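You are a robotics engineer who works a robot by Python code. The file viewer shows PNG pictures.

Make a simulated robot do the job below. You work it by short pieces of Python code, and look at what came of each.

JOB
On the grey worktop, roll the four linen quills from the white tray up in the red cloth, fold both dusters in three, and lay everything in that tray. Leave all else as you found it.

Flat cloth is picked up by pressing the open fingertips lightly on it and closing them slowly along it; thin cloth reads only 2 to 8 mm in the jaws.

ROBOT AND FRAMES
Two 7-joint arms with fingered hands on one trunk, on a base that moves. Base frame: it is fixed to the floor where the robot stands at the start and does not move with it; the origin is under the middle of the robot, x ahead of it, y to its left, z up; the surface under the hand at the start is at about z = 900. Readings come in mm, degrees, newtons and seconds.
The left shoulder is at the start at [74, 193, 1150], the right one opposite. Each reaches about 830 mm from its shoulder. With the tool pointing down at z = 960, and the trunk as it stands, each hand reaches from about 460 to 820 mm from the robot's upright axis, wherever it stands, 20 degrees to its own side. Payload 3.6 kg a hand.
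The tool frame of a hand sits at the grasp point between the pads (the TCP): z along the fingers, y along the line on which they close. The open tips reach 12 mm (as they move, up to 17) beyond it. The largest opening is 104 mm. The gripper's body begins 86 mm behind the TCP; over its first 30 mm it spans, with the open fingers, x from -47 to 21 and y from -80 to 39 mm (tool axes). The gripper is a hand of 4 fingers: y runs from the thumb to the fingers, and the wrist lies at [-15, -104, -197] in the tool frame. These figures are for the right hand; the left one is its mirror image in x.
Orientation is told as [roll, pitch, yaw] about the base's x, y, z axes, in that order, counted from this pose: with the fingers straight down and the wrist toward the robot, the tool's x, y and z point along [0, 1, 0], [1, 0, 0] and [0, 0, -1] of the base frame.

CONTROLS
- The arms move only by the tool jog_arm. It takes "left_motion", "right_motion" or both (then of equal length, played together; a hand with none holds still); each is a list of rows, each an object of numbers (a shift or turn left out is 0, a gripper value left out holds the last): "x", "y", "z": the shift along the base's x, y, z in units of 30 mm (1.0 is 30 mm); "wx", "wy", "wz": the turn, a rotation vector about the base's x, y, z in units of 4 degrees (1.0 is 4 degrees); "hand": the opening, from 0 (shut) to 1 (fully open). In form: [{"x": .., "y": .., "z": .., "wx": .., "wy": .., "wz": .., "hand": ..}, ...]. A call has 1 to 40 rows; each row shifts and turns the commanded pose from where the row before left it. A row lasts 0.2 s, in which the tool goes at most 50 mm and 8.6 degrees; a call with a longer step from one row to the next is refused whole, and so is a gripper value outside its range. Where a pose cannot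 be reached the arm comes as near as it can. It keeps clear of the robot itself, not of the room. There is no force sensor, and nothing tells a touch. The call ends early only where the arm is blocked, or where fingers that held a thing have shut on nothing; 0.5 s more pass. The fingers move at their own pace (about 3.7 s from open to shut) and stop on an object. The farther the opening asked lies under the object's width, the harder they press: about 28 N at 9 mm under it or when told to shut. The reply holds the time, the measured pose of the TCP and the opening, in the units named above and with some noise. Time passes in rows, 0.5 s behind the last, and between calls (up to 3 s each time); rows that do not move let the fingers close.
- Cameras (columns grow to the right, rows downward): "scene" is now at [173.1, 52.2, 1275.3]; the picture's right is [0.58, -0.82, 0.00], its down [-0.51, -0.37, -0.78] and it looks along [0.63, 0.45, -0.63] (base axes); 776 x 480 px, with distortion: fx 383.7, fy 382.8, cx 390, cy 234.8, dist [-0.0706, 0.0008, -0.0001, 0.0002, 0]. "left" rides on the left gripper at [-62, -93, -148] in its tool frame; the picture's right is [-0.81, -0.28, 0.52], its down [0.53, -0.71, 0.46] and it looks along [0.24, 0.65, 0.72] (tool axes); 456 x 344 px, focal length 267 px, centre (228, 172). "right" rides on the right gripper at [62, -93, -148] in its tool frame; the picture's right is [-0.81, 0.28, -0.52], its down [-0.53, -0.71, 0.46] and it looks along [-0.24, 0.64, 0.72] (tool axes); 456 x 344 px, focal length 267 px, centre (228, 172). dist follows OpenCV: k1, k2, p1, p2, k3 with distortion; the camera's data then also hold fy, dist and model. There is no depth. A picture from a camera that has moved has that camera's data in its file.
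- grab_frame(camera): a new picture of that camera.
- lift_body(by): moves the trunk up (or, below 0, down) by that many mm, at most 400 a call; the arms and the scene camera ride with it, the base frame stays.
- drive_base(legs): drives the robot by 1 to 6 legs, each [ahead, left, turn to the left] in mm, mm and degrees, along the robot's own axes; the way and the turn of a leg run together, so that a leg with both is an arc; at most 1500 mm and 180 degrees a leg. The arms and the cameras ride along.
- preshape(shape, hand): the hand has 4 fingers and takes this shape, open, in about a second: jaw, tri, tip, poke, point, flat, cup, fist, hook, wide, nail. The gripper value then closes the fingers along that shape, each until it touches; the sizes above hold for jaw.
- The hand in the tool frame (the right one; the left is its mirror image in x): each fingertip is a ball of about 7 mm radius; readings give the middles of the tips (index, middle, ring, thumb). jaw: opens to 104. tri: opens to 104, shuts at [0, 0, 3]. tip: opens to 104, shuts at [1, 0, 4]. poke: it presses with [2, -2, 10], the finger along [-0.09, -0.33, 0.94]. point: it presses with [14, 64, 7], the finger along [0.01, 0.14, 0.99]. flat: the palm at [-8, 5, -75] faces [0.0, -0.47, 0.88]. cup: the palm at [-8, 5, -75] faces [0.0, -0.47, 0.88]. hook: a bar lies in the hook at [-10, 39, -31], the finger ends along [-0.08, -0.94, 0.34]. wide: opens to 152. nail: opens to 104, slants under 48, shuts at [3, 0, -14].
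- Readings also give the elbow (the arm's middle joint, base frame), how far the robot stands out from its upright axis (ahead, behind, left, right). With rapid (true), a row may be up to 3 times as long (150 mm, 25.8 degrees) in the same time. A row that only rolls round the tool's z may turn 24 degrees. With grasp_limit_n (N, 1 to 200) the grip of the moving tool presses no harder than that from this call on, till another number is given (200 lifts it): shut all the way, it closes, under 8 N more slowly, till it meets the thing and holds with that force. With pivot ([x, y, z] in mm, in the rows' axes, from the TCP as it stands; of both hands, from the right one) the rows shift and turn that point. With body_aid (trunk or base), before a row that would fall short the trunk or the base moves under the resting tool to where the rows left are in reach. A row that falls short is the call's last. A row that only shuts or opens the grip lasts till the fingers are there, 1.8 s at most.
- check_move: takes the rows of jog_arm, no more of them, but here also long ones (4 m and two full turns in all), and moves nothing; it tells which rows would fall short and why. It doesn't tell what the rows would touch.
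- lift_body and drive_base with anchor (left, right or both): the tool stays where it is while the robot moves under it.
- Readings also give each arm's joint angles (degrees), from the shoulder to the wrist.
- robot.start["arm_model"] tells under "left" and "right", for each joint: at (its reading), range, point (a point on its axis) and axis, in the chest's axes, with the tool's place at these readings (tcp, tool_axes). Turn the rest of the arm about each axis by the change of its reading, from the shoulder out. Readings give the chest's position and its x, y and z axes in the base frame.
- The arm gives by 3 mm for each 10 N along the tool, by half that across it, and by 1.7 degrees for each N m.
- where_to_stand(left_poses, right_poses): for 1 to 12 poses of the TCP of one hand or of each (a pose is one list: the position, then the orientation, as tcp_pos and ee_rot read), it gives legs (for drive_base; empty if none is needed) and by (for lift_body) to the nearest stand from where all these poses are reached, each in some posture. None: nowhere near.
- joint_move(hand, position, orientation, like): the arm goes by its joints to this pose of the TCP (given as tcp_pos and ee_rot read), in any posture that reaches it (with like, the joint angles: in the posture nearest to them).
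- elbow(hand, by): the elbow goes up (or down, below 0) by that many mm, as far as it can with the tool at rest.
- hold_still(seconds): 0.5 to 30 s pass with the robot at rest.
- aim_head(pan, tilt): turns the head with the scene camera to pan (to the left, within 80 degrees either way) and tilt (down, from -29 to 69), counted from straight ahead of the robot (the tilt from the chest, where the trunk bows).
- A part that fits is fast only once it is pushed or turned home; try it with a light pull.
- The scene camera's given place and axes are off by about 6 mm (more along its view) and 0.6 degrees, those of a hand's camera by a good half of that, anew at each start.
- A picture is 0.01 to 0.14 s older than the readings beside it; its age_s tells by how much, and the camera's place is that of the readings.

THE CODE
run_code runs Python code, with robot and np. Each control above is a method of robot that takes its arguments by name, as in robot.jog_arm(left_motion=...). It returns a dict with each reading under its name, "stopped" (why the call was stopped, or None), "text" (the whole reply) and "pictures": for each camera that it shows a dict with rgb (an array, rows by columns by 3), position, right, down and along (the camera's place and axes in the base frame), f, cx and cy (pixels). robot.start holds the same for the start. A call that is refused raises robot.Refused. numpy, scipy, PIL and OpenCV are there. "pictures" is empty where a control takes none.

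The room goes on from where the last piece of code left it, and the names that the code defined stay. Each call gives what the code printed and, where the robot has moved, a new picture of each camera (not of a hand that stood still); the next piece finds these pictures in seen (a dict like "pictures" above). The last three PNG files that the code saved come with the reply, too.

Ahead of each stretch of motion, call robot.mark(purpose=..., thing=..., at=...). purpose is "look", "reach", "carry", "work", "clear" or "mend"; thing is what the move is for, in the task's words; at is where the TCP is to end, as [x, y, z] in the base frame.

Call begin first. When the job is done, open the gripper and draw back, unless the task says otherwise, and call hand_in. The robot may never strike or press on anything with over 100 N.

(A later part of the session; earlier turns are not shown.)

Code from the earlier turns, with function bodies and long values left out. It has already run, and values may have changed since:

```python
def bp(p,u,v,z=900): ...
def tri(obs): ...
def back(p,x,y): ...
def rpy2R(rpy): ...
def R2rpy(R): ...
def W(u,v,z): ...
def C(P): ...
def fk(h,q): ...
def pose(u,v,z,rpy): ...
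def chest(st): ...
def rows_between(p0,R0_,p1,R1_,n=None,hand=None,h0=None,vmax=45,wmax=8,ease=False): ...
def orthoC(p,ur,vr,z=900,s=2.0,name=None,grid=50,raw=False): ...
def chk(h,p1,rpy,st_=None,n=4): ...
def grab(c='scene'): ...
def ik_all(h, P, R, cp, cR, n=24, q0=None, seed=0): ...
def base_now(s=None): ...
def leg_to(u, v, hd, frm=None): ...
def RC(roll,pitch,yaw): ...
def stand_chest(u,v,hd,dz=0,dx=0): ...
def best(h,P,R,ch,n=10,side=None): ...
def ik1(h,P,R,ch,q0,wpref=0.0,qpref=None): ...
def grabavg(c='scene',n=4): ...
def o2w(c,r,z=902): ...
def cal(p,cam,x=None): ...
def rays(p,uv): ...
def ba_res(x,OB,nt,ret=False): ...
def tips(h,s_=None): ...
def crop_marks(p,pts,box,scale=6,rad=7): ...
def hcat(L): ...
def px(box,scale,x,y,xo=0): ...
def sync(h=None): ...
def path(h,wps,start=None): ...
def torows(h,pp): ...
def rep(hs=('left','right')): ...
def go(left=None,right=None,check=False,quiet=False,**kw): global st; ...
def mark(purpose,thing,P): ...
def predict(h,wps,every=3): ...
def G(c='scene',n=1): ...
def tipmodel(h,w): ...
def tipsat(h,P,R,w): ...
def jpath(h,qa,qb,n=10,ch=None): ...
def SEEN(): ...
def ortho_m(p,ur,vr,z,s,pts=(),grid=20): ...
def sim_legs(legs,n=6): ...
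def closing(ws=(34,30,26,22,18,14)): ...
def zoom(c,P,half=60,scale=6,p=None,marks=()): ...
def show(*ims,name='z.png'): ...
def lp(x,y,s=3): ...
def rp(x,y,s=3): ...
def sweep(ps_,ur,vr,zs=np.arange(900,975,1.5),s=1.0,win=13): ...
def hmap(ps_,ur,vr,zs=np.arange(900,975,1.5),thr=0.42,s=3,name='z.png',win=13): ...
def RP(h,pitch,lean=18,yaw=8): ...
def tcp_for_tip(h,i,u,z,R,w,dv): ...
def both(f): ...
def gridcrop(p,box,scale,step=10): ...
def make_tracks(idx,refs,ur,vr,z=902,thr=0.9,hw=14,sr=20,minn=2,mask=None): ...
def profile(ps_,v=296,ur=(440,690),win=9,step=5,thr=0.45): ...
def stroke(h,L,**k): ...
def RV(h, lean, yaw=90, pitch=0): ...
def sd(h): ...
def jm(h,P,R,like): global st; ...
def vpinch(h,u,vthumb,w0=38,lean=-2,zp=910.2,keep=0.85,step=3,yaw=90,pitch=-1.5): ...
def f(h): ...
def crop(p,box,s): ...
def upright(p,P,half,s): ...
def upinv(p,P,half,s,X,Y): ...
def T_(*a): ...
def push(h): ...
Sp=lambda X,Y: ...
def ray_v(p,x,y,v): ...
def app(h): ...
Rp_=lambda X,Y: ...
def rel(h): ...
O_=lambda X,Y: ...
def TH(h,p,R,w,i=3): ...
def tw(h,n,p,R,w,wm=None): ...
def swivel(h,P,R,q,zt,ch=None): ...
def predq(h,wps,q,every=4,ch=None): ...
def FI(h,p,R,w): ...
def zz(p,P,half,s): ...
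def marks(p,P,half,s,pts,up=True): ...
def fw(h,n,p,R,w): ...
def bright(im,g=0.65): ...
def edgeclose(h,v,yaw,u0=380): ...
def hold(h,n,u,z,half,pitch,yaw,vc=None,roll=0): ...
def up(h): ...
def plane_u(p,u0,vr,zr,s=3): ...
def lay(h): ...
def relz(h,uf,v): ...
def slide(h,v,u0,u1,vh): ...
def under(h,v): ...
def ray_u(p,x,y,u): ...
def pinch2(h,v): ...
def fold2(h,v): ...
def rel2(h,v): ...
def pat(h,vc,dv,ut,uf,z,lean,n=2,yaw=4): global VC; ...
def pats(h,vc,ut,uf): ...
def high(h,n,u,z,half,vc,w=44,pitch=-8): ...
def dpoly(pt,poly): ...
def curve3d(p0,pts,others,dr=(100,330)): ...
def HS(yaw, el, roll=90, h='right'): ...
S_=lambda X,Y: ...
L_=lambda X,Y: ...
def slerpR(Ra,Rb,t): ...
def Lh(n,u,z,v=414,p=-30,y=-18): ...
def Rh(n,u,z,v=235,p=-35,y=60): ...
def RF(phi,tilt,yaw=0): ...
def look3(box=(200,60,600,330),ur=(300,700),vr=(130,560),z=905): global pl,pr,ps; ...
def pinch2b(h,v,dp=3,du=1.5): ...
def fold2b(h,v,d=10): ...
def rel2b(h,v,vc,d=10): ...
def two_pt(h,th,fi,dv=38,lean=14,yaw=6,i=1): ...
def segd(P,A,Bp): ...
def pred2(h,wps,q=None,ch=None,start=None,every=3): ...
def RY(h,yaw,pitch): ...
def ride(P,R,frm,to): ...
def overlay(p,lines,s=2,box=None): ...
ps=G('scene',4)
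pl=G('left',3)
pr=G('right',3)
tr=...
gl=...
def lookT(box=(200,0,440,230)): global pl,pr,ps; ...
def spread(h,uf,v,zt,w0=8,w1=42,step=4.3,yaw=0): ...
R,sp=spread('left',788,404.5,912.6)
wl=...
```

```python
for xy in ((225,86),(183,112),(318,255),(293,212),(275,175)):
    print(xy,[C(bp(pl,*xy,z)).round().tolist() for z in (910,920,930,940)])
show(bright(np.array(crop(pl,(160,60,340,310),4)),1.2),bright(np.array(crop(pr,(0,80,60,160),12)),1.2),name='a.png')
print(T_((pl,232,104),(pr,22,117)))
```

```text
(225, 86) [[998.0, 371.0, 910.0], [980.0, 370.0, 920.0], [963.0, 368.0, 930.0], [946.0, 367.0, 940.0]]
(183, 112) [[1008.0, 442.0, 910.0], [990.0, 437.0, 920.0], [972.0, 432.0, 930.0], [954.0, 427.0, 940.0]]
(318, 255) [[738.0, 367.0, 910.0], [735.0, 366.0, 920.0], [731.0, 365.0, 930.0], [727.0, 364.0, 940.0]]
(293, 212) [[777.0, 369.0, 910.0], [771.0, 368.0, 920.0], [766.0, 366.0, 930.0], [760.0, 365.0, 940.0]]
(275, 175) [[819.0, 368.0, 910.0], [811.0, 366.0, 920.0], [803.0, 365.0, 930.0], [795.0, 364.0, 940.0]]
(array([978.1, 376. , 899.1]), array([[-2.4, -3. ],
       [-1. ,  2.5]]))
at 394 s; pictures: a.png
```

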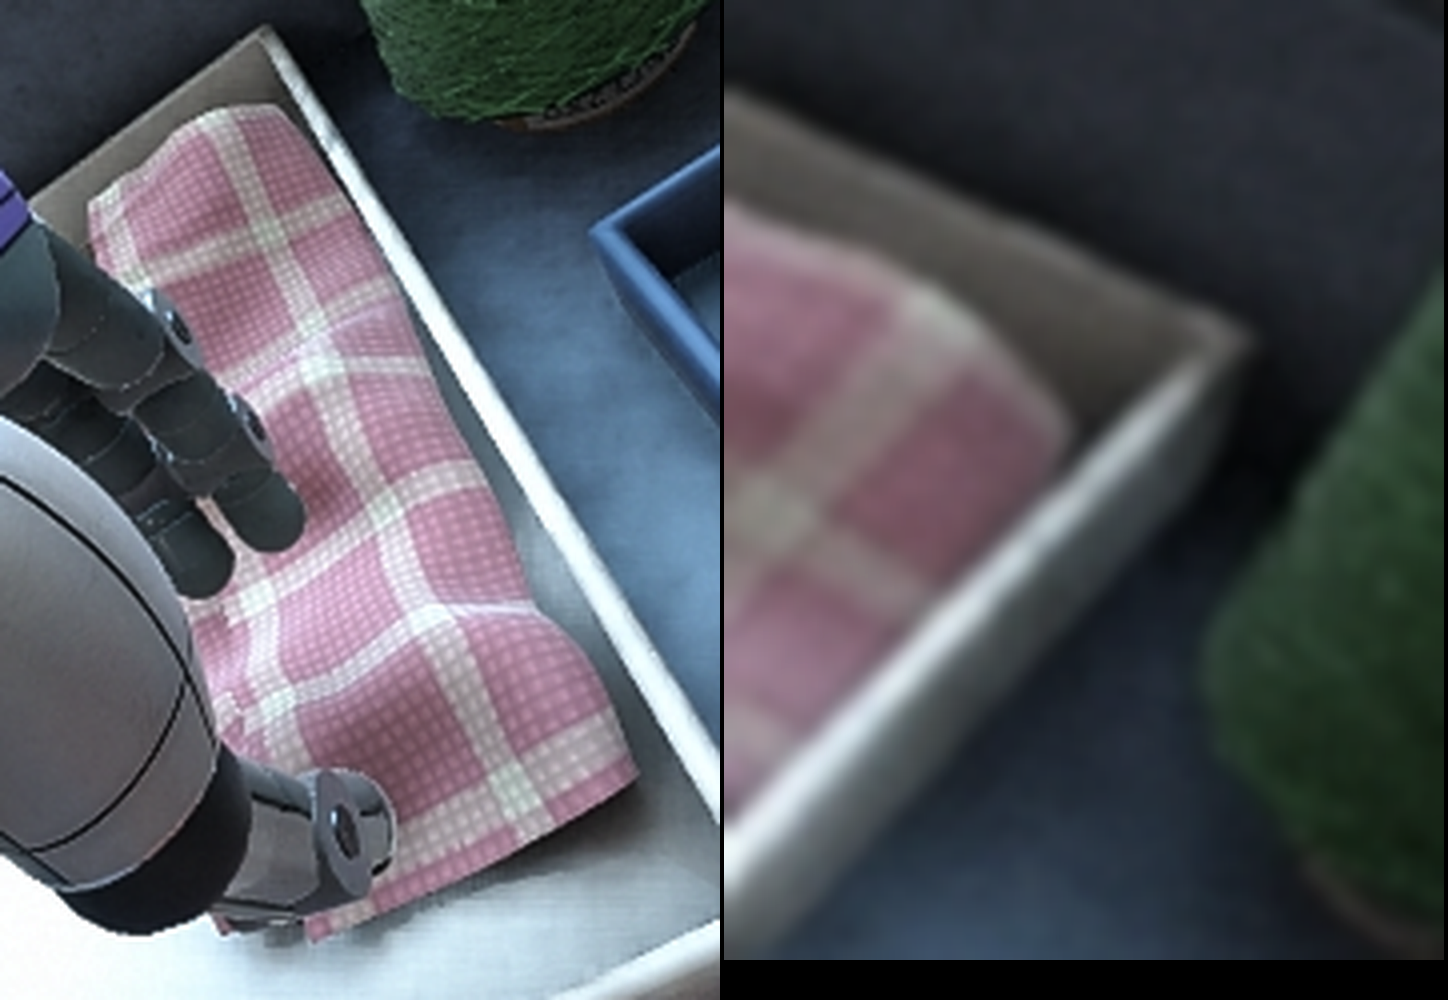

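```python
Ra=RP('left',-3,6,2);Rb=RP('left',-24,12,8);Rc=RP('left',-33,14,10)
wl=[fw('left',2,(822,388,942),Ra,52),fw('left',2,(825,387,913.5),Ra,52),fw('left',1,(825,387,913.5),Ra,52),fw('left',2,(838,387,950),RP('left',-8,8,4),42),
    tw('left',5,(890,386,945),Rb,14),tw('left',2,(893,386,913.5),Rb,10),tw('left',2,(903,386,946),Rb,10),
    tw('left',2,(944,386,946),Rc,10),tw('left',2,(947,386,913.5),Rc,10),tw('left',2,(942,390,965),Rc,10),
    (5,W(800,450,1100),RP('left',-28,10,10),30),(7,W(580,520,1190),RP('left',-20,8,18),40)]
for n,P,R_,w in wl: print(round(w),C(P),C(P+tipmodel('left',w)@R_.T).round().tolist(),'cam',C(P+R_@np.array([-62,-93,-148.])).round())
pred2('left',wl,every=2);go(left=wl,check=True)
```

```text
52 [789.4 387.1 945.2] [[821.0, 380.0, 943.0], [823.0, 396.0, 941.0], [824.0, 412.0, 944.0], [756.0, 388.0, 941.0]] cam [ 687.  344. 1094.]
52 [792.4 386.1 916.7] [[824.0, 379.0, 914.0], [826.0, 395.0, 912.0], [827.0, 412.0, 916.0], [760.0, 387.0, 913.0]] cam [ 690.  343. 1065.]
52 [792.4 386.1 916.7] [[824.0, 379.0, 914.0], [826.0, 395.0, 912.0], [827.0, 412.0, 916.0], [760.0, 387.0, 913.0]] cam [ 690.  343. 1065.]
42 [810.2 387.1 951.3] [[837.0, 379.0, 951.0], [839.0, 395.0, 949.0], [841.0, 411.0, 952.0], [783.0, 388.0, 945.0]] cam [ 694.  353. 1092.]
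14 [902.3 384.6 953.5] [[915.0, 376.0, 956.0], [919.0, 392.0, 954.0], [921.0, 409.0, 956.0], [890.0, 386.0, 945.0]] cam [ 750.  368. 1058.]
10 [903.5 384.9 921.3] [[914.0, 377.0, 923.0], [918.0, 393.0, 921.0], [921.0, 409.0, 923.0], [893.0, 386.0, 914.0]] cam [ 752.  368. 1026.]
10 [913.5 384.9 953.8] [[924.0, 377.0, 956.0], [928.0, 393.0, 953.0], [931.0, 409.0, 955.0], [903.0, 386.0, 946.0]] cam [ 762.  368. 1059.]
10 [953.1 384.5 955.3] [[963.0, 376.0, 959.0], [968.0, 392.0, 957.0], [971.0, 408.0, 959.0], [944.0, 386.0, 946.0]] cam [ 786.  377. 1036.]
10 [956.1 384.5 922.8] [[966.0, 376.0, 926.0], [971.0, 392.0, 924.0], [974.0, 408.0, 927.0], [947.0, 386.0, 914.0]] cam [ 789.  377. 1004.]
10 [951.1 388.5 974.3] [[961.0, 380.0, 978.0], [966.0, 396.0, 976.0], [969.0, 412.0, 978.0], [942.0, 390.0, 965.0]] cam [ 784.  381. 1055.]
30 [ 800.  450. 1100.] [[819.0, 440.0, 1106.0], [823.0, 456.0, 1105.0], [826.0, 472.0, 1109.0], [782.0, 453.0, 1087.0]] cam [ 640.  431. 1192.]
40 [ 580.  520. 1190.] [[603.0, 506.0, 1194.0], [609.0, 521.0, 1194.0], [614.0, 536.0, 1199.0], [556.0, 528.0, 1179.0]] cam [ 432.  510. 1301.]
0 [781.0, 393.0, 953.0] [120.0, 18.0, -93.0, 71.0, 53.0, -74.0, 80.0] e 0.0 elb [552.0, 688.0, 1154.0] wr [665.0, 422.0, 1142.0] cam-arm 92
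2 [792.0, 386.0, 929.0] [117.0, 17.0, -93.0, 67.0, 52.0, -68.0, 78.0] e 0.0 elb [551.0, 685.0, 1138.0] wr [678.0, 426.0, 1118.0] cam-arm 92
4 [792.0, 386.0, 917.0] [116.0, 17.0, -93.0, 66.0, 51.0, -67.0, 79.0] e 0.0 elb [551.0, 683.0, 1132.0] wr [679.0, 425.0, 1106.0] cam-arm 92
6 [810.0, 387.0, 951.0] [118.0, 19.0, -93.0, 68.0, 49.0, -64.0, 78.0] e 0.0 elb [553.0, 694.0, 1145.0] wr [683.0, 436.0, 1129.0] cam-arm 92
8 [850.0, 386.0, 953.0] [117.0, 18.0, -94.0, 61.0, 44.0, -56.0, 76.0] e 0.0 elb [551.0, 687.0, 1138.0] wr [707.0, 444.0, 1114.0] cam-arm 92
10 [894.0, 385.0, 953.0] [116.0, 14.0, -94.0, 49.0, 41.0, -45.0, 73.0] e 0.0 elb [548.0, 668.0, 1129.0] wr [736.0, 450.0, 1097.0] cam-arm 92
12 [903.0, 385.0, 937.0] [113.0, 14.0, -95.0, 47.0, 35.0, -40.0, 77.0] e 0.0 elb [546.0, 666.0, 1116.0] wr [738.0, 454.0, 1072.0] cam-arm 92
14 [907.0, 385.0, 937.0] [113.0, 13.0, -95.0, 45.0, 36.0, -39.0, 76.0] e 0.0 elb [545.0, 662.0, 1116.0] wr [742.0, 454.0, 1072.0] cam-arm 92
16 [935.0, 385.0, 955.0] [113.0, 9.0, -95.0, 34.0, 36.0, -31.0, 71.0] e 0.0 elb [540.0, 640.0, 1116.0] wr [762.0, 459.0, 1076.0] cam-arm 92
18 [955.0, 384.0, 939.0] [109.0, -1.0, -93.0, 11.0, 39.0, -17.0, 63.0] e 2.5 elb [518.0, 592.0, 1097.0] wr [774.0, 465.0, 1046.0] cam-arm 94
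19 [956.0, 384.0, 923.0] [108.0, -1.0, -95.0, 11.0, 34.0, -15.0, 69.0] e 6.1 elb [516.0, 592.0, 1088.0] wr [771.0, 467.0, 1030.0] cam-arm 96
20 [955.0, 386.0, 942.0] [110.0, -1.0, -90.0, 12.0, 38.0, -17.0, 61.0] e 0.9 elb [519.0, 593.0, 1098.0] wr [774.0, 466.0, 1049.0] cam-arm 93
22 [938.0, 395.0, 1001.0] [115.0, 14.0, -90.0, 43.0, 31.0, -35.0, 70.0] e 0.0 elb [548.0, 669.0, 1130.0] wr [759.0, 472.0, 1112.0] cam-arm 92
24 [873.0, 422.0, 1056.0] [121.0, 28.0, -89.0, 74.0, 32.0, -54.0, 74.0] e 0.0 elb [554.0, 745.0, 1162.0] wr [698.0, 494.0, 1174.0] cam-arm 92
26 [800.0, 450.0, 1100.0] [127.0, 37.0, -88.0, 96.0, 37.0, -70.0, 77.0] e 0.0 elb [545.0, 792.0, 1189.0] wr [627.0, 516.0, 1225.0] cam-arm 92
28 [738.0, 472.0, 1133.0] [132.0, 42.0, -85.0, 109.0, 45.0, -78.0, 76.0] e 0.0 elb [534.0, 822.0, 1210.0] wr [572.0, 540.0, 1266.0] cam-arm 92
30 [675.0, 492.0, 1162.0] [139.0, 46.0, -84.0, 119.0, 55.0, -85.0, 77.0] e 0.0 elb [519.0, 844.0, 1236.0] wr [517.0, 563.0, 1303.0] cam-arm 92
32 [612.0, 511.0, 1183.0] [145.0, 48.0, -79.0, 127.0, 65.0, -92.0, 79.0] e 0.0 elb [506.0, 858.0, 1255.0] wr [461.0, 583.0, 1331.0] cam-arm 92
33 [580.0, 520.0, 1190.0] [147.0, 49.0, -76.0, 131.0, 71.0, -95.0, 81.0] e 0.0 elb [500.0, 863.0, 1264.0] wr [433.0, 592.0, 1342.0] cam-arm 92
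CHECK: left hand would fall short: row 20 (row 20: the arm is stretched; short by 18.0 mm and 1.0 degrees; another posture of the arm reaches the last pose; with body_aid the robot looks for a place from which the rows are in reach)
left fingertips at the last pose, as now bent (base frame): [[497.0, 610.0, 1196.0], [500.0, 627.0, 1196.0], [500.0, 644.0, 1199.0], [444.0, 624.0, 1178.0]]
at 394 s; pictures: scene
```

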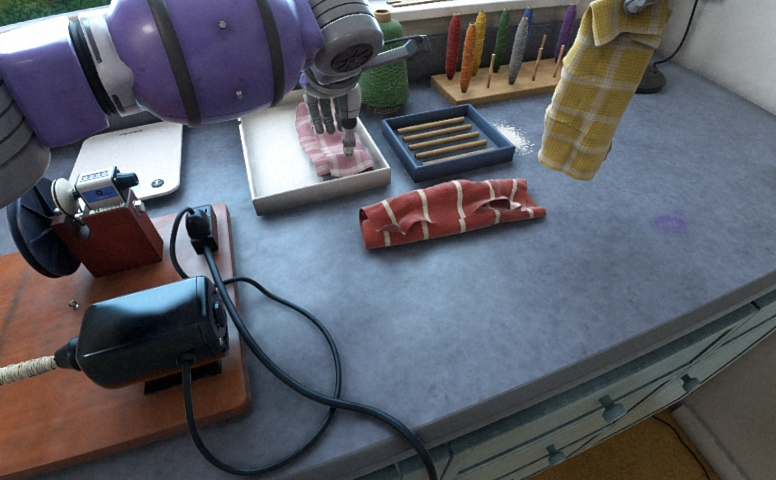

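```python
print('counter knob',[C(bp(ps,133,178,z)).round().tolist() for z in (1020,1040,1060)])
Ra=RP('left',-3,6,2);Rb=RP('left',-4,11,8)
wl=[fw('left',2,(822,388,942),Ra,52),fw('left',2,(825,387,913.5),Ra,52),fw('left',1,(825,387,913.5),Ra,52),fw('left',2,(838,387,948),RP('left',-4,8,4),52),
    fw('left',3,(908,386,946),Rb,52),fw('left',2,(913,386,914),Rb,52),fw('left',1,(913,386,914),Rb,52),fw('left',2,(905,390,965),RP('left',-7,11,8),52),
    (5,W(760,450,1100),RP('left',-18,10,12),44),(6,W(600,505,1170),RP('left',-20,8,18),40)]
for n,P,R_,w in wl[1:6:4]: print(round(w),C(P),C(P+tipmodel('left',w)@R_.T).round().tolist())
pred2('left',wl,every=4)
mark('work','pink duster',W(880,388,917))
if go(left=wl,check=True):
    go(left=wl)
    lookT()
```

```text
counter knob [[672.0, 654.0, 1020.0], [640.0, 641.0, 1040.0], [608.0, 629.0, 1060.0]]
52 [792.4 386.1 916.7] [[824.0, 379.0, 914.0], [826.0, 395.0, 912.0], [827.0, 412.0, 916.0], [760.0, 387.0, 913.0]]
52 [880.5 388.9 916.8] [[911.0, 378.0, 916.0], [915.0, 394.0, 912.0], [918.0, 410.0, 914.0], [848.0, 393.0, 912.0]]
0 [781.0, 393.0, 953.0] [120.0, 18.0, -93.0, 71.0, 53.0, -74.0, 80.0] e 0.0 elb [552.0, 688.0, 1154.0] wr [665.0, 422.0, 1142.0] cam-arm 92
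4 [792.0, 386.0, 917.0] [116.0, 17.0, -93.0, 66.0, 51.0, -67.0, 79.0] e 0.0 elb [551.0, 683.0, 1132.0] wr [679.0, 425.0, 1106.0] cam-arm 92
8 [858.0, 389.0, 950.0] [117.0, 12.0, -88.0, 45.0, 60.0, -56.0, 57.0] e 0.0 elb [546.0, 659.0, 1139.0] wr [746.0, 449.0, 1134.0] cam-arm 92
12 [880.0, 389.0, 917.0] [114.0, 5.0, -89.0, 25.0, 69.0, -47.0, 43.0] e 0.0 elb [534.0, 619.0, 1124.0] wr [771.0, 455.0, 1100.0] cam-arm 92
16 [840.0, 410.0, 1024.0] [125.0, 24.0, -93.0, 67.0, 57.0, -59.0, 66.0] e 0.0 elb [553.0, 721.0, 1181.0] wr [710.0, 478.0, 1192.0] cam-arm 92
20 [735.0, 460.0, 1116.0] [136.0, 40.0, -90.0, 104.0, 54.0, -75.0, 76.0] e 0.0 elb [534.0, 811.0, 1227.0] wr [588.0, 530.0, 1270.0] cam-arm 92
24 [629.0, 497.0, 1165.0] [143.0, 46.0, -82.0, 124.0, 63.0, -89.0, 79.0] e 0.0 elb [513.0, 848.0, 1249.0] wr [482.0, 569.0, 1317.0] cam-arm 92
25 [600.0, 505.0, 1170.0] [145.0, 47.0, -80.0, 129.0, 66.0, -92.0, 81.0] e 0.0 elb [508.0, 854.0, 1256.0] wr [453.0, 578.0, 1322.0] cam-arm 92
CHECK: every row is in reach
left tcp [ 599.4  504.  1170.2] rpy [ -1.4 -18.7 -19. ] w 40.3 err [-0.6 -1.   0.2] elbow [ 507.1  852.9 1260. ] q [146.0, 47.0, -81.0, 129.0, 67.0, -92.0, 81.0]
   tips [[622.4, 489.1, 1175.1], [629.6, 505.9, 1175.3], [632.2, 522.5, 1178.1], [574.8, 512.0, 1158.7]]
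t 400.1 chest z 1161.1 stopped None
at 400 s; pictures: scene, left, a.png, b.png
```

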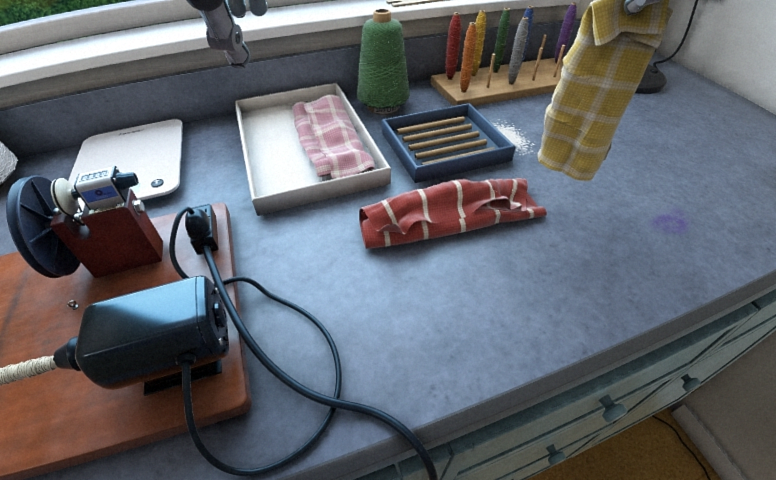

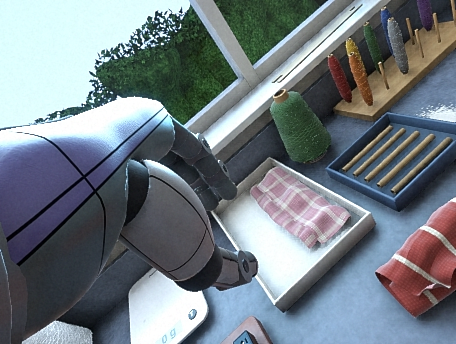

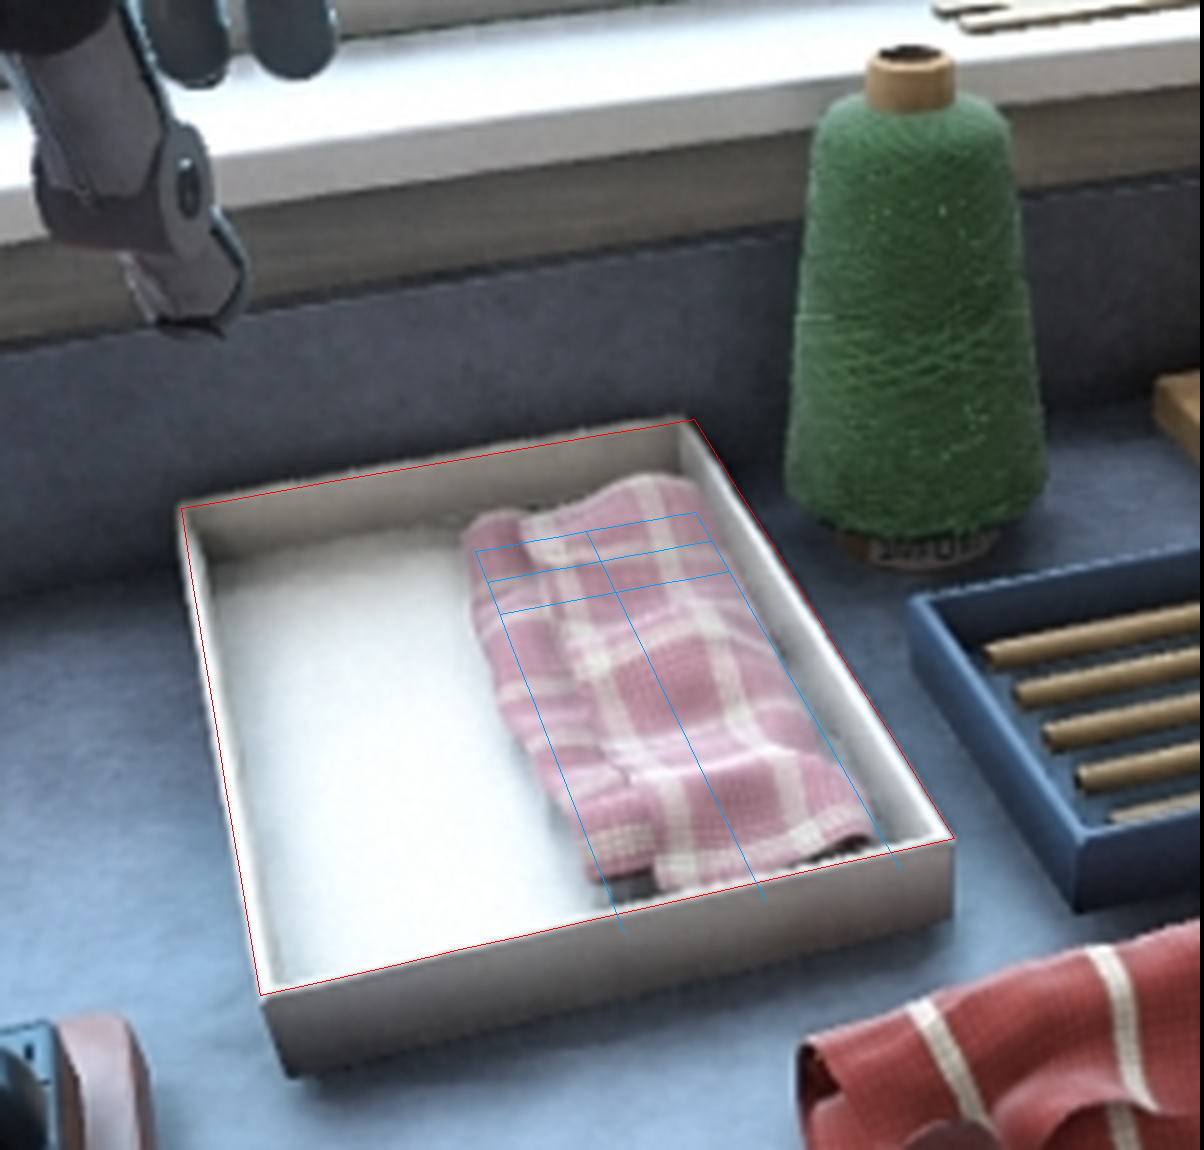

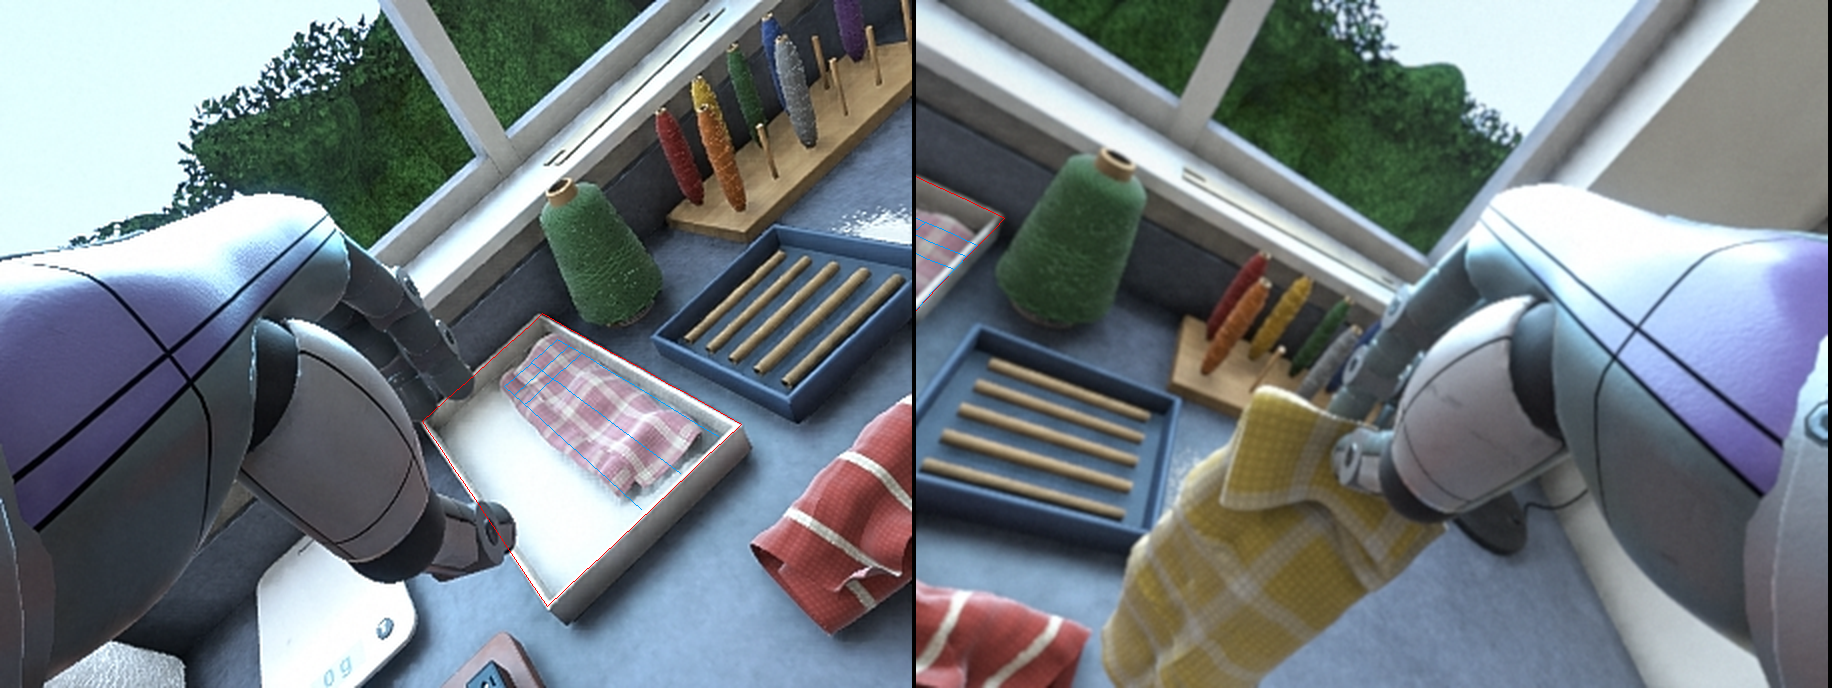

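```python
mark('carry','yellow duster',W(690,378,1168))
st=robot.drive_base(legs=[[0.,0.,23.]]);sync();rep();print(base_now())
ps=G('scene',4);pl=G('left',3);pr=G('right',3)
show(overlay(ps,tr+gl,2),name='a.png');show(overlay(pl,tr+gl,2),overlay(pr,tr+gl,2),name='b.png')
wr=[(4,W(830,396,1168),RP('right',-30,0,4),0),(4,W(948,404,1140),RP('right',-38,0,0),0),(4,W(925,404,1100),RP('right',-36,0,0),0),(4,W(850,404,1045),RP('right',-28,0,0),0),(4,W(783,404,962),RP('right',-11,0,0),0)]
pred2('right',wr);go(right=wr,check=True)
```

```text
left tcp [ 586.5  700.5 1170.3] rpy [ -1.4 -18.8   3.9] w 40.3 err [0. 0. 0.] elbow [ 366.9  986.1 1260. ] q [146.0, 47.0, -81.0, 129.0, 67.0, -92.0, 81.0]
   tips [[613.6, 695.7, 1175.2], [613.6, 713.9, 1175.5], [609.5, 730.3, 1178.3], [560.9, 698.2, 1158.8]]
right tcp [ 690.4  377.6 1168.7] rpy [  0.  -24.    8.1] w 5.6 err [0. 0. 0.] elbow [ 341.4  121.1 1235. ] q [152.0, 65.0, -99.0, 116.0, 65.0, -62.0, 56.0]
   tips [[699.7, 386.0, 1169.3], [703.0, 367.7, 1168.8], [698.5, 351.3, 1169.9], [686.5, 376.3, 1166.2]]
t 401.9 chest z 1161.1 stopped None
(105.9, 568.1, 3.1)
0 [727.0, 383.0, 1169.0] [140.0, 60.0, -87.0, 110.0, 59.0, -64.0, 53.0] e 0.0 elb [373.0, 136.0, 1217.0] wr [551.0, 348.0, 1302.0] cam-arm 92
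3 [830.0, 396.0, 1168.0] [136.0, 46.0, -90.0, 88.0, 51.0, -56.0, 53.0] e 0.0 elb [429.0, 190.0, 1219.0] wr [642.0, 374.0, 1287.0] cam-arm 92
6 [936.0, 403.0, 1149.0] [129.0, 30.0, -90.0, 58.0, 45.0, -40.0, 51.0] e 0.0 elb [477.0, 265.0, 1201.0] wr [735.0, 386.0, 1247.0] cam-arm 92
9 [941.0, 404.0, 1122.0] [126.0, 30.0, -90.0, 59.0, 39.0, -38.0, 57.0] e 0.0 elb [479.0, 265.0, 1185.0] wr [739.0, 389.0, 1216.0] cam-arm 92
12 [912.0, 404.0, 1088.0] [124.0, 36.0, -90.0, 70.0, 36.0, -43.0, 62.0] e 0.0 elb [468.0, 239.0, 1173.0] wr [715.0, 389.0, 1193.0] cam-arm 92
15 [850.0, 404.0, 1045.0] [123.0, 44.0, -91.0, 87.0, 36.0, -52.0, 67.0] e 0.0 elb [445.0, 200.0, 1164.0] wr [665.0, 389.0, 1170.0] cam-arm 92
18 [799.0, 404.0, 986.0] [121.0, 46.0, -93.0, 93.0, 46.0, -58.0, 64.0] e 0.0 elb [437.0, 189.0, 1158.0] wr [646.0, 389.0, 1148.0] cam-arm 92
19 [783.0, 404.0, 962.0] [120.0, 47.0, -94.0, 94.0, 49.0, -59.0, 63.0] e 0.0 elb [436.0, 187.0, 1153.0] wr [643.0, 389.0, 1136.0] cam-arm 92
CHECK: every row is in reach
at 404 s; pictures: scene, right, left, a.png, b.png
```

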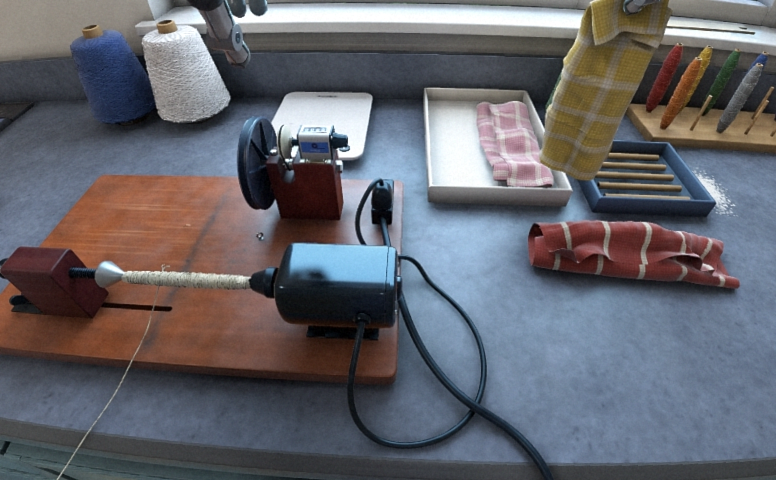

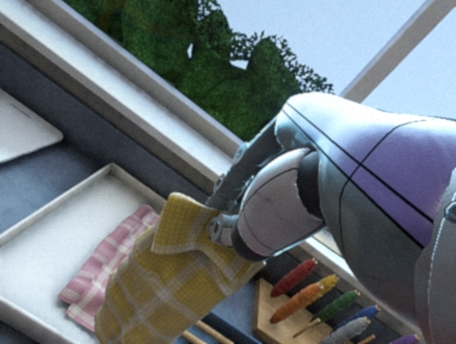

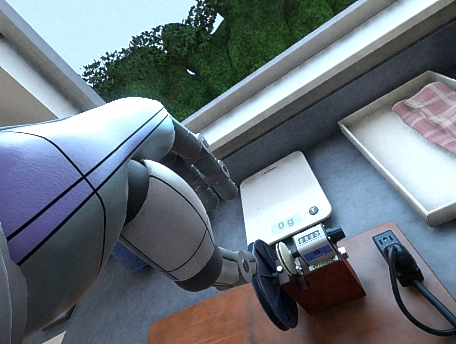

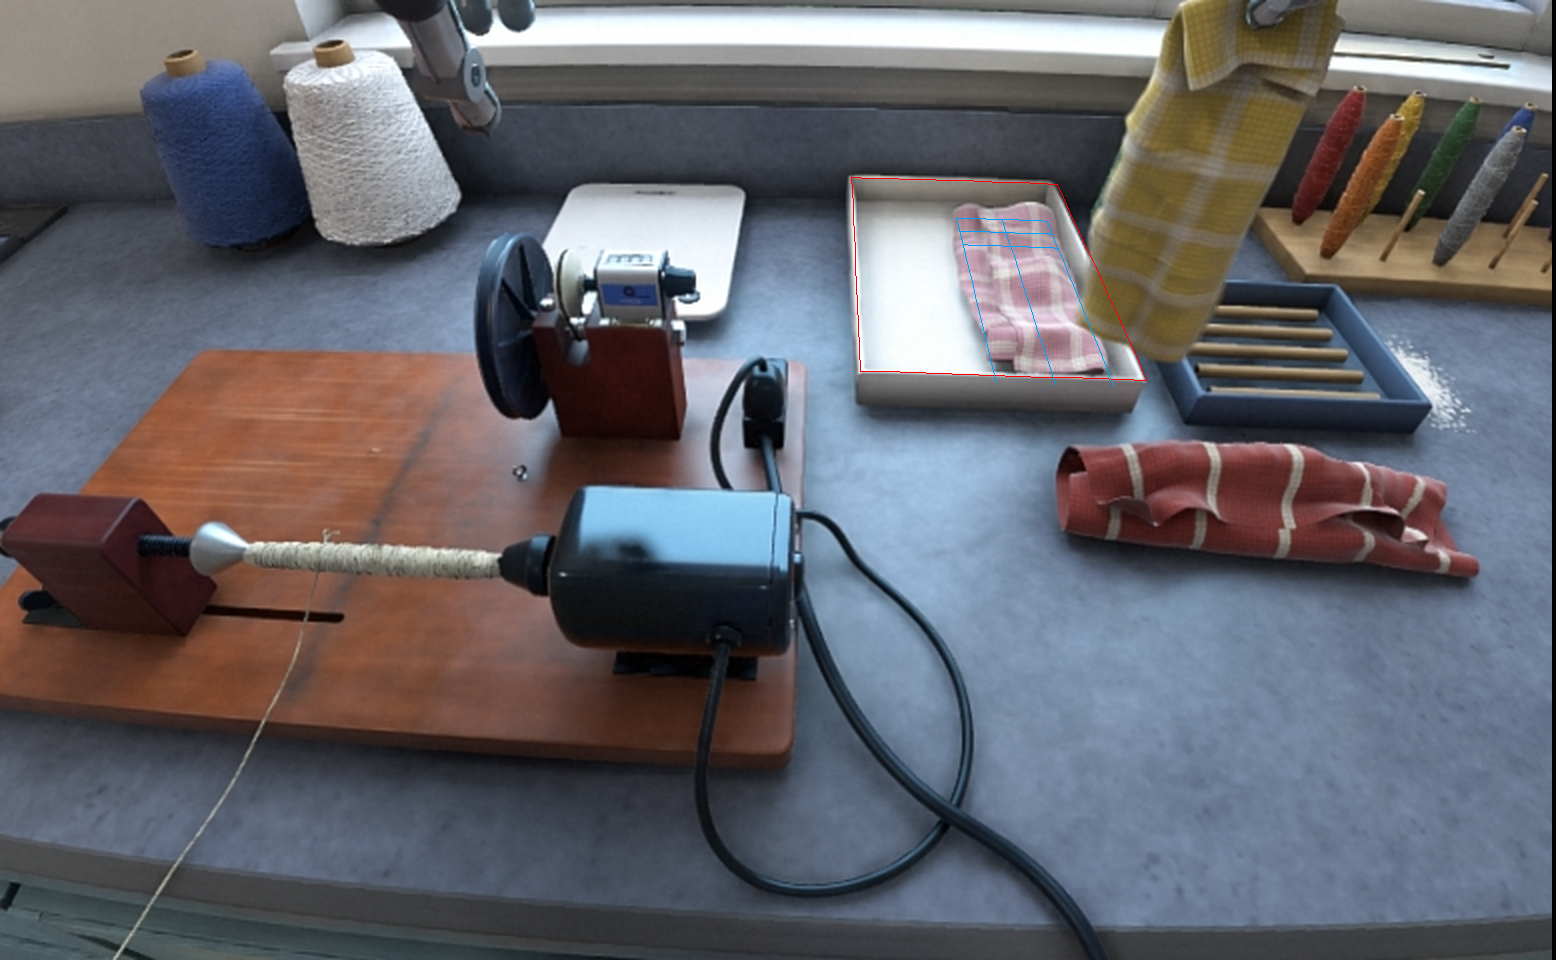

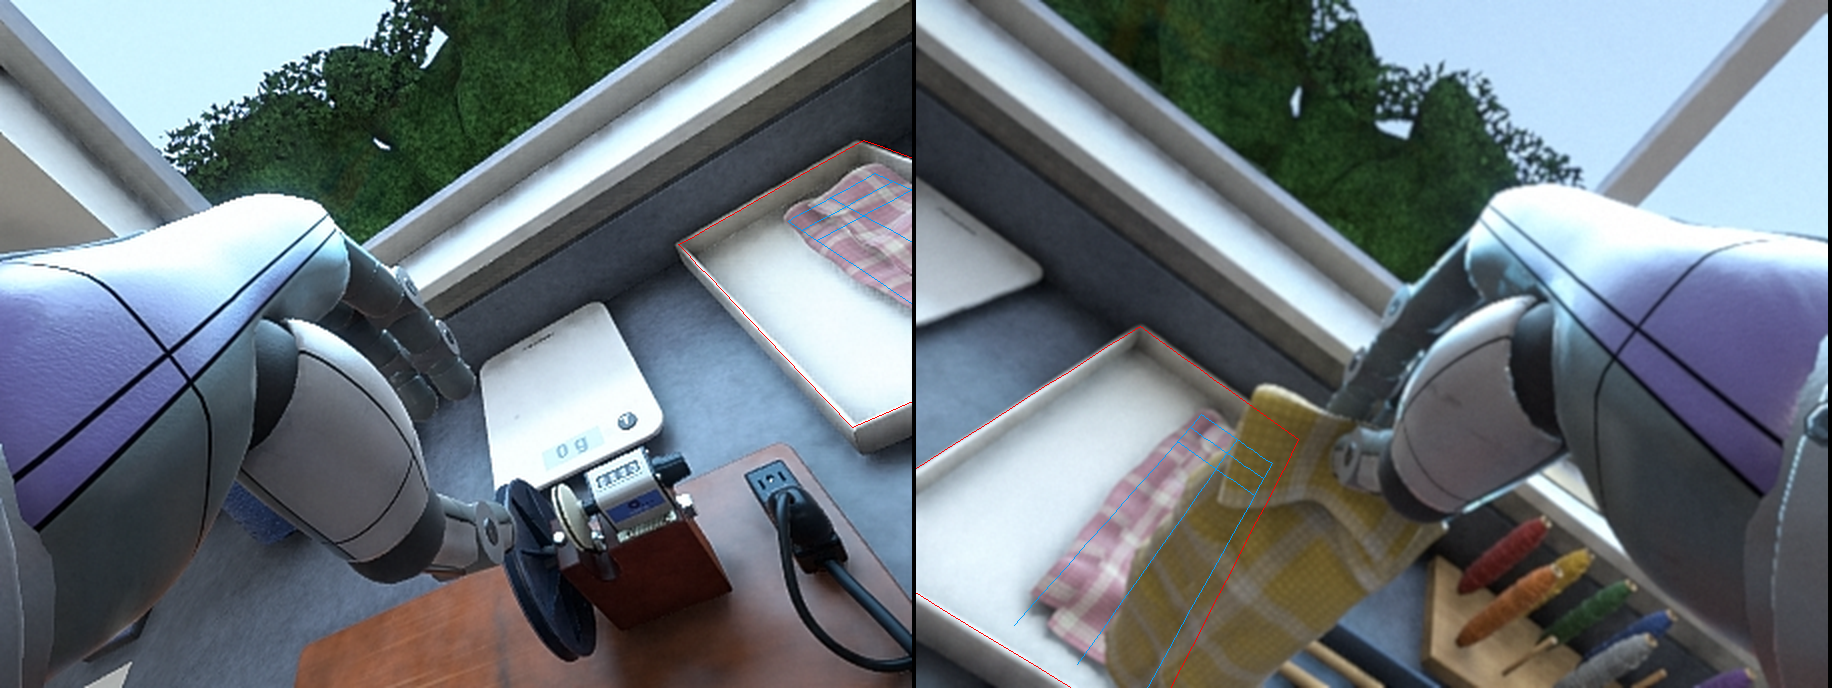

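```python
wr=[(4,W(830,398,1168),RP('right',-30,0,4),0),(5,W(948,405,1122),RP('right',-38,0,0),0)]
mark('carry','yellow duster',W(948,405,1122))
go(right=wr)
lookT((390,0,630,230))
```

```text
right tcp [ 947.9  405.8 1122.4] rpy [ -0.1 -37.8   0.2] w 5.6 err [-0.1  0.8  0.4] elbow [ 480.   273.4 1200. ] q [130.0, 29.0, -99.0, 56.0, 41.0, -34.0, 62.0]
   tips [[957.9, 412.8, 1125.4], [958.6, 394.2, 1125.1], [951.9, 378.6, 1124.7], [944.6, 405.1, 1119.0]]
t 406.1 chest z 1160.8 stopped None
at 407 s; pictures: scene, right, a.png, b.png
```

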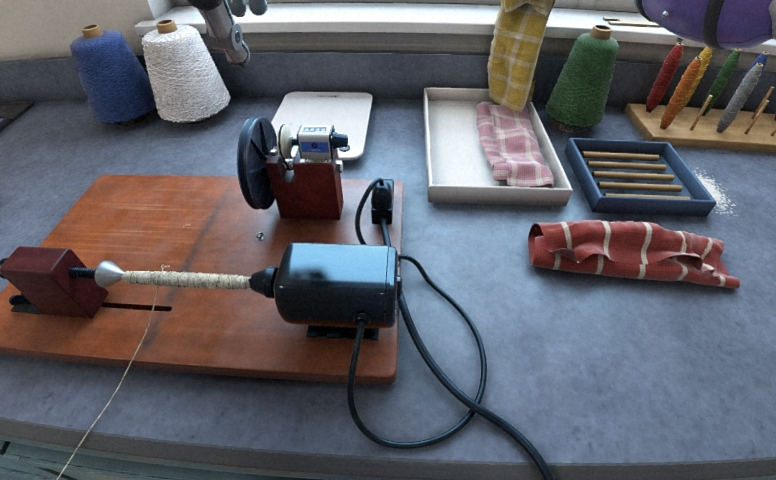

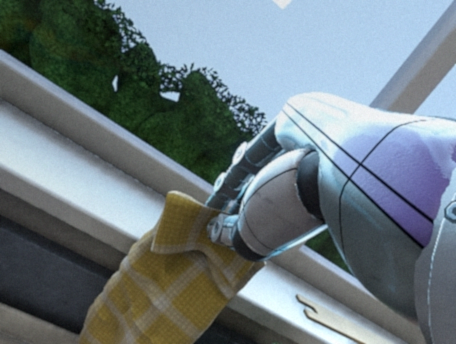

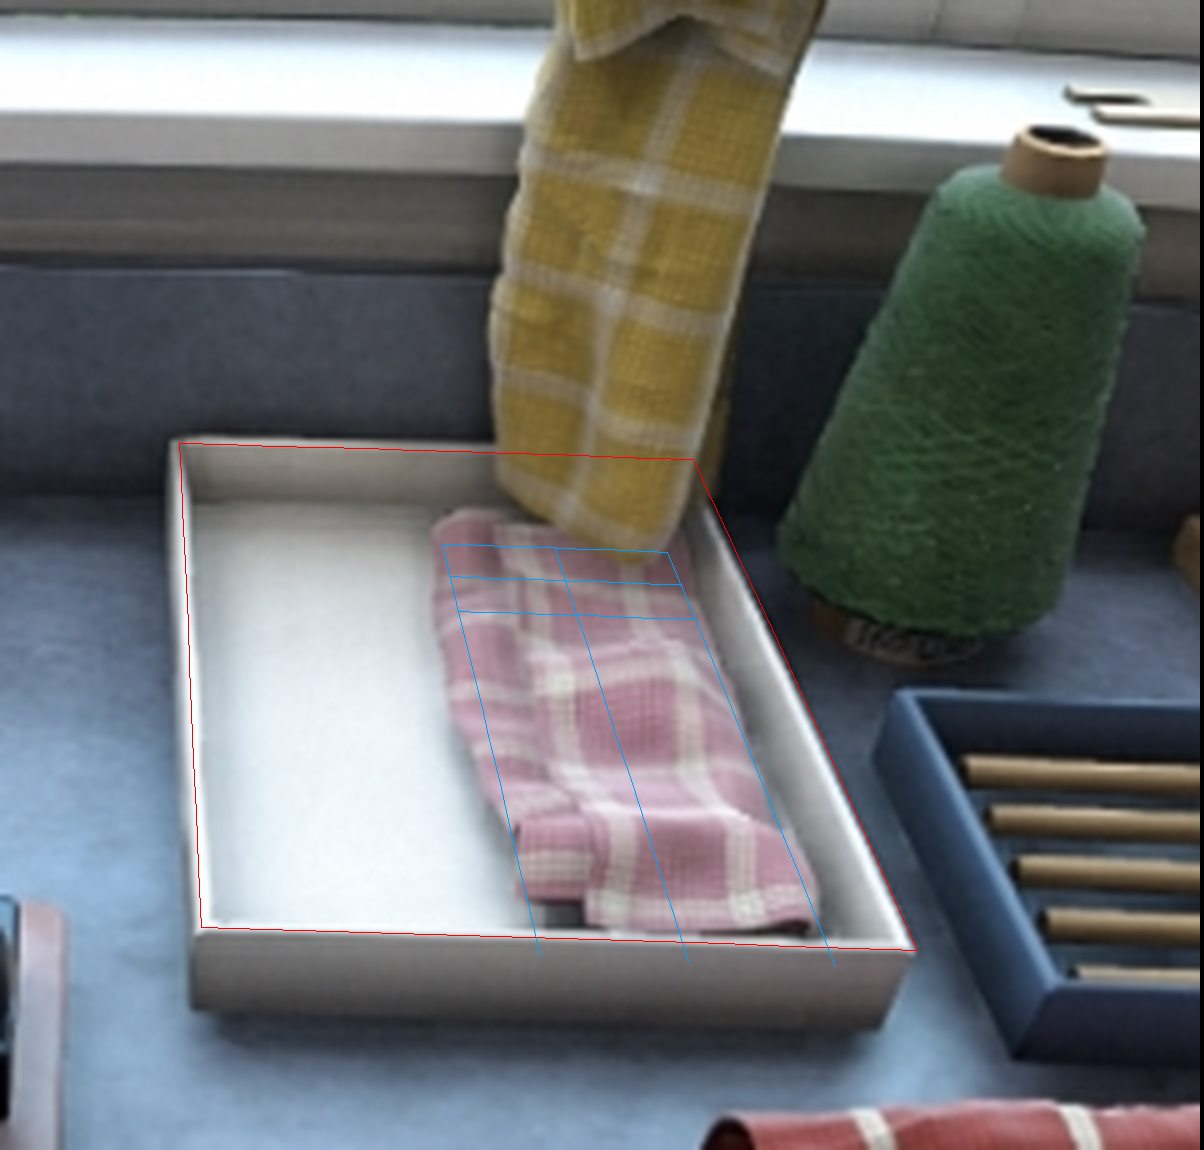

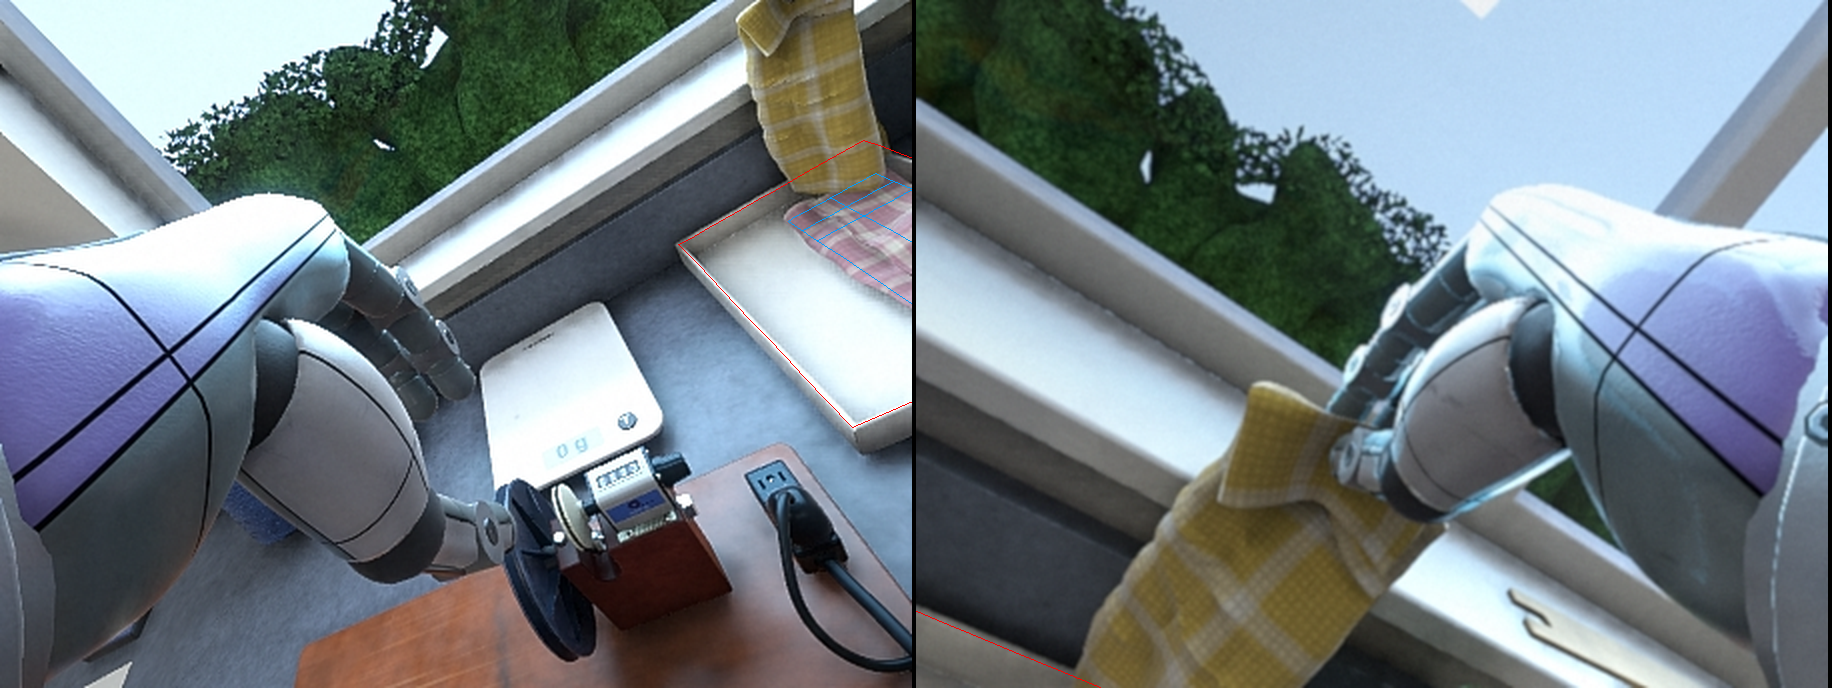

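```python
a=bright(np.array(crop(ps,(475,10,555,125),9)),1.4);b=bright(np.array(crop(pl,(365,10,456,125),9)),1.4);show(a,b,name='a.png')
print('left bottom corner',T_((ps,489.3,97),(pl,396.5,95.5)))
print('cross',T_((ps,508.5,84),(pl,421,76)))
for xy in ((489.3,97),(504,106),(516,112),(532,99)):
    print(xy,[C(bp(ps,*xy,z)).round().tolist() for z in (930,940,950)])
```

```text
left bottom corner (array([999.9, 423.1, 915.5]), array([[-0.1,  0. ],
       [ 0. , -0.1]]))
cross (array([913.6, 413.9, 983. ]), array([[ 0.7, -0.7],
       [-0.4,  0.9]]))
(489.3, 97) [[970.0, 430.0, 930.0], [950.0, 434.0, 940.0], [929.0, 439.0, 950.0]]
(504, 106) [[937.0, 408.0, 930.0], [918.0, 413.0, 940.0], [898.0, 418.0, 950.0]]
(516, 112) [[917.0, 390.0, 930.0], [898.0, 396.0, 940.0], [879.0, 402.0, 950.0]]
(532, 99) [[968.0, 351.0, 930.0], [948.0, 358.0, 940.0], [928.0, 365.0, 950.0]]
at 407 s; pictures: a.png
```

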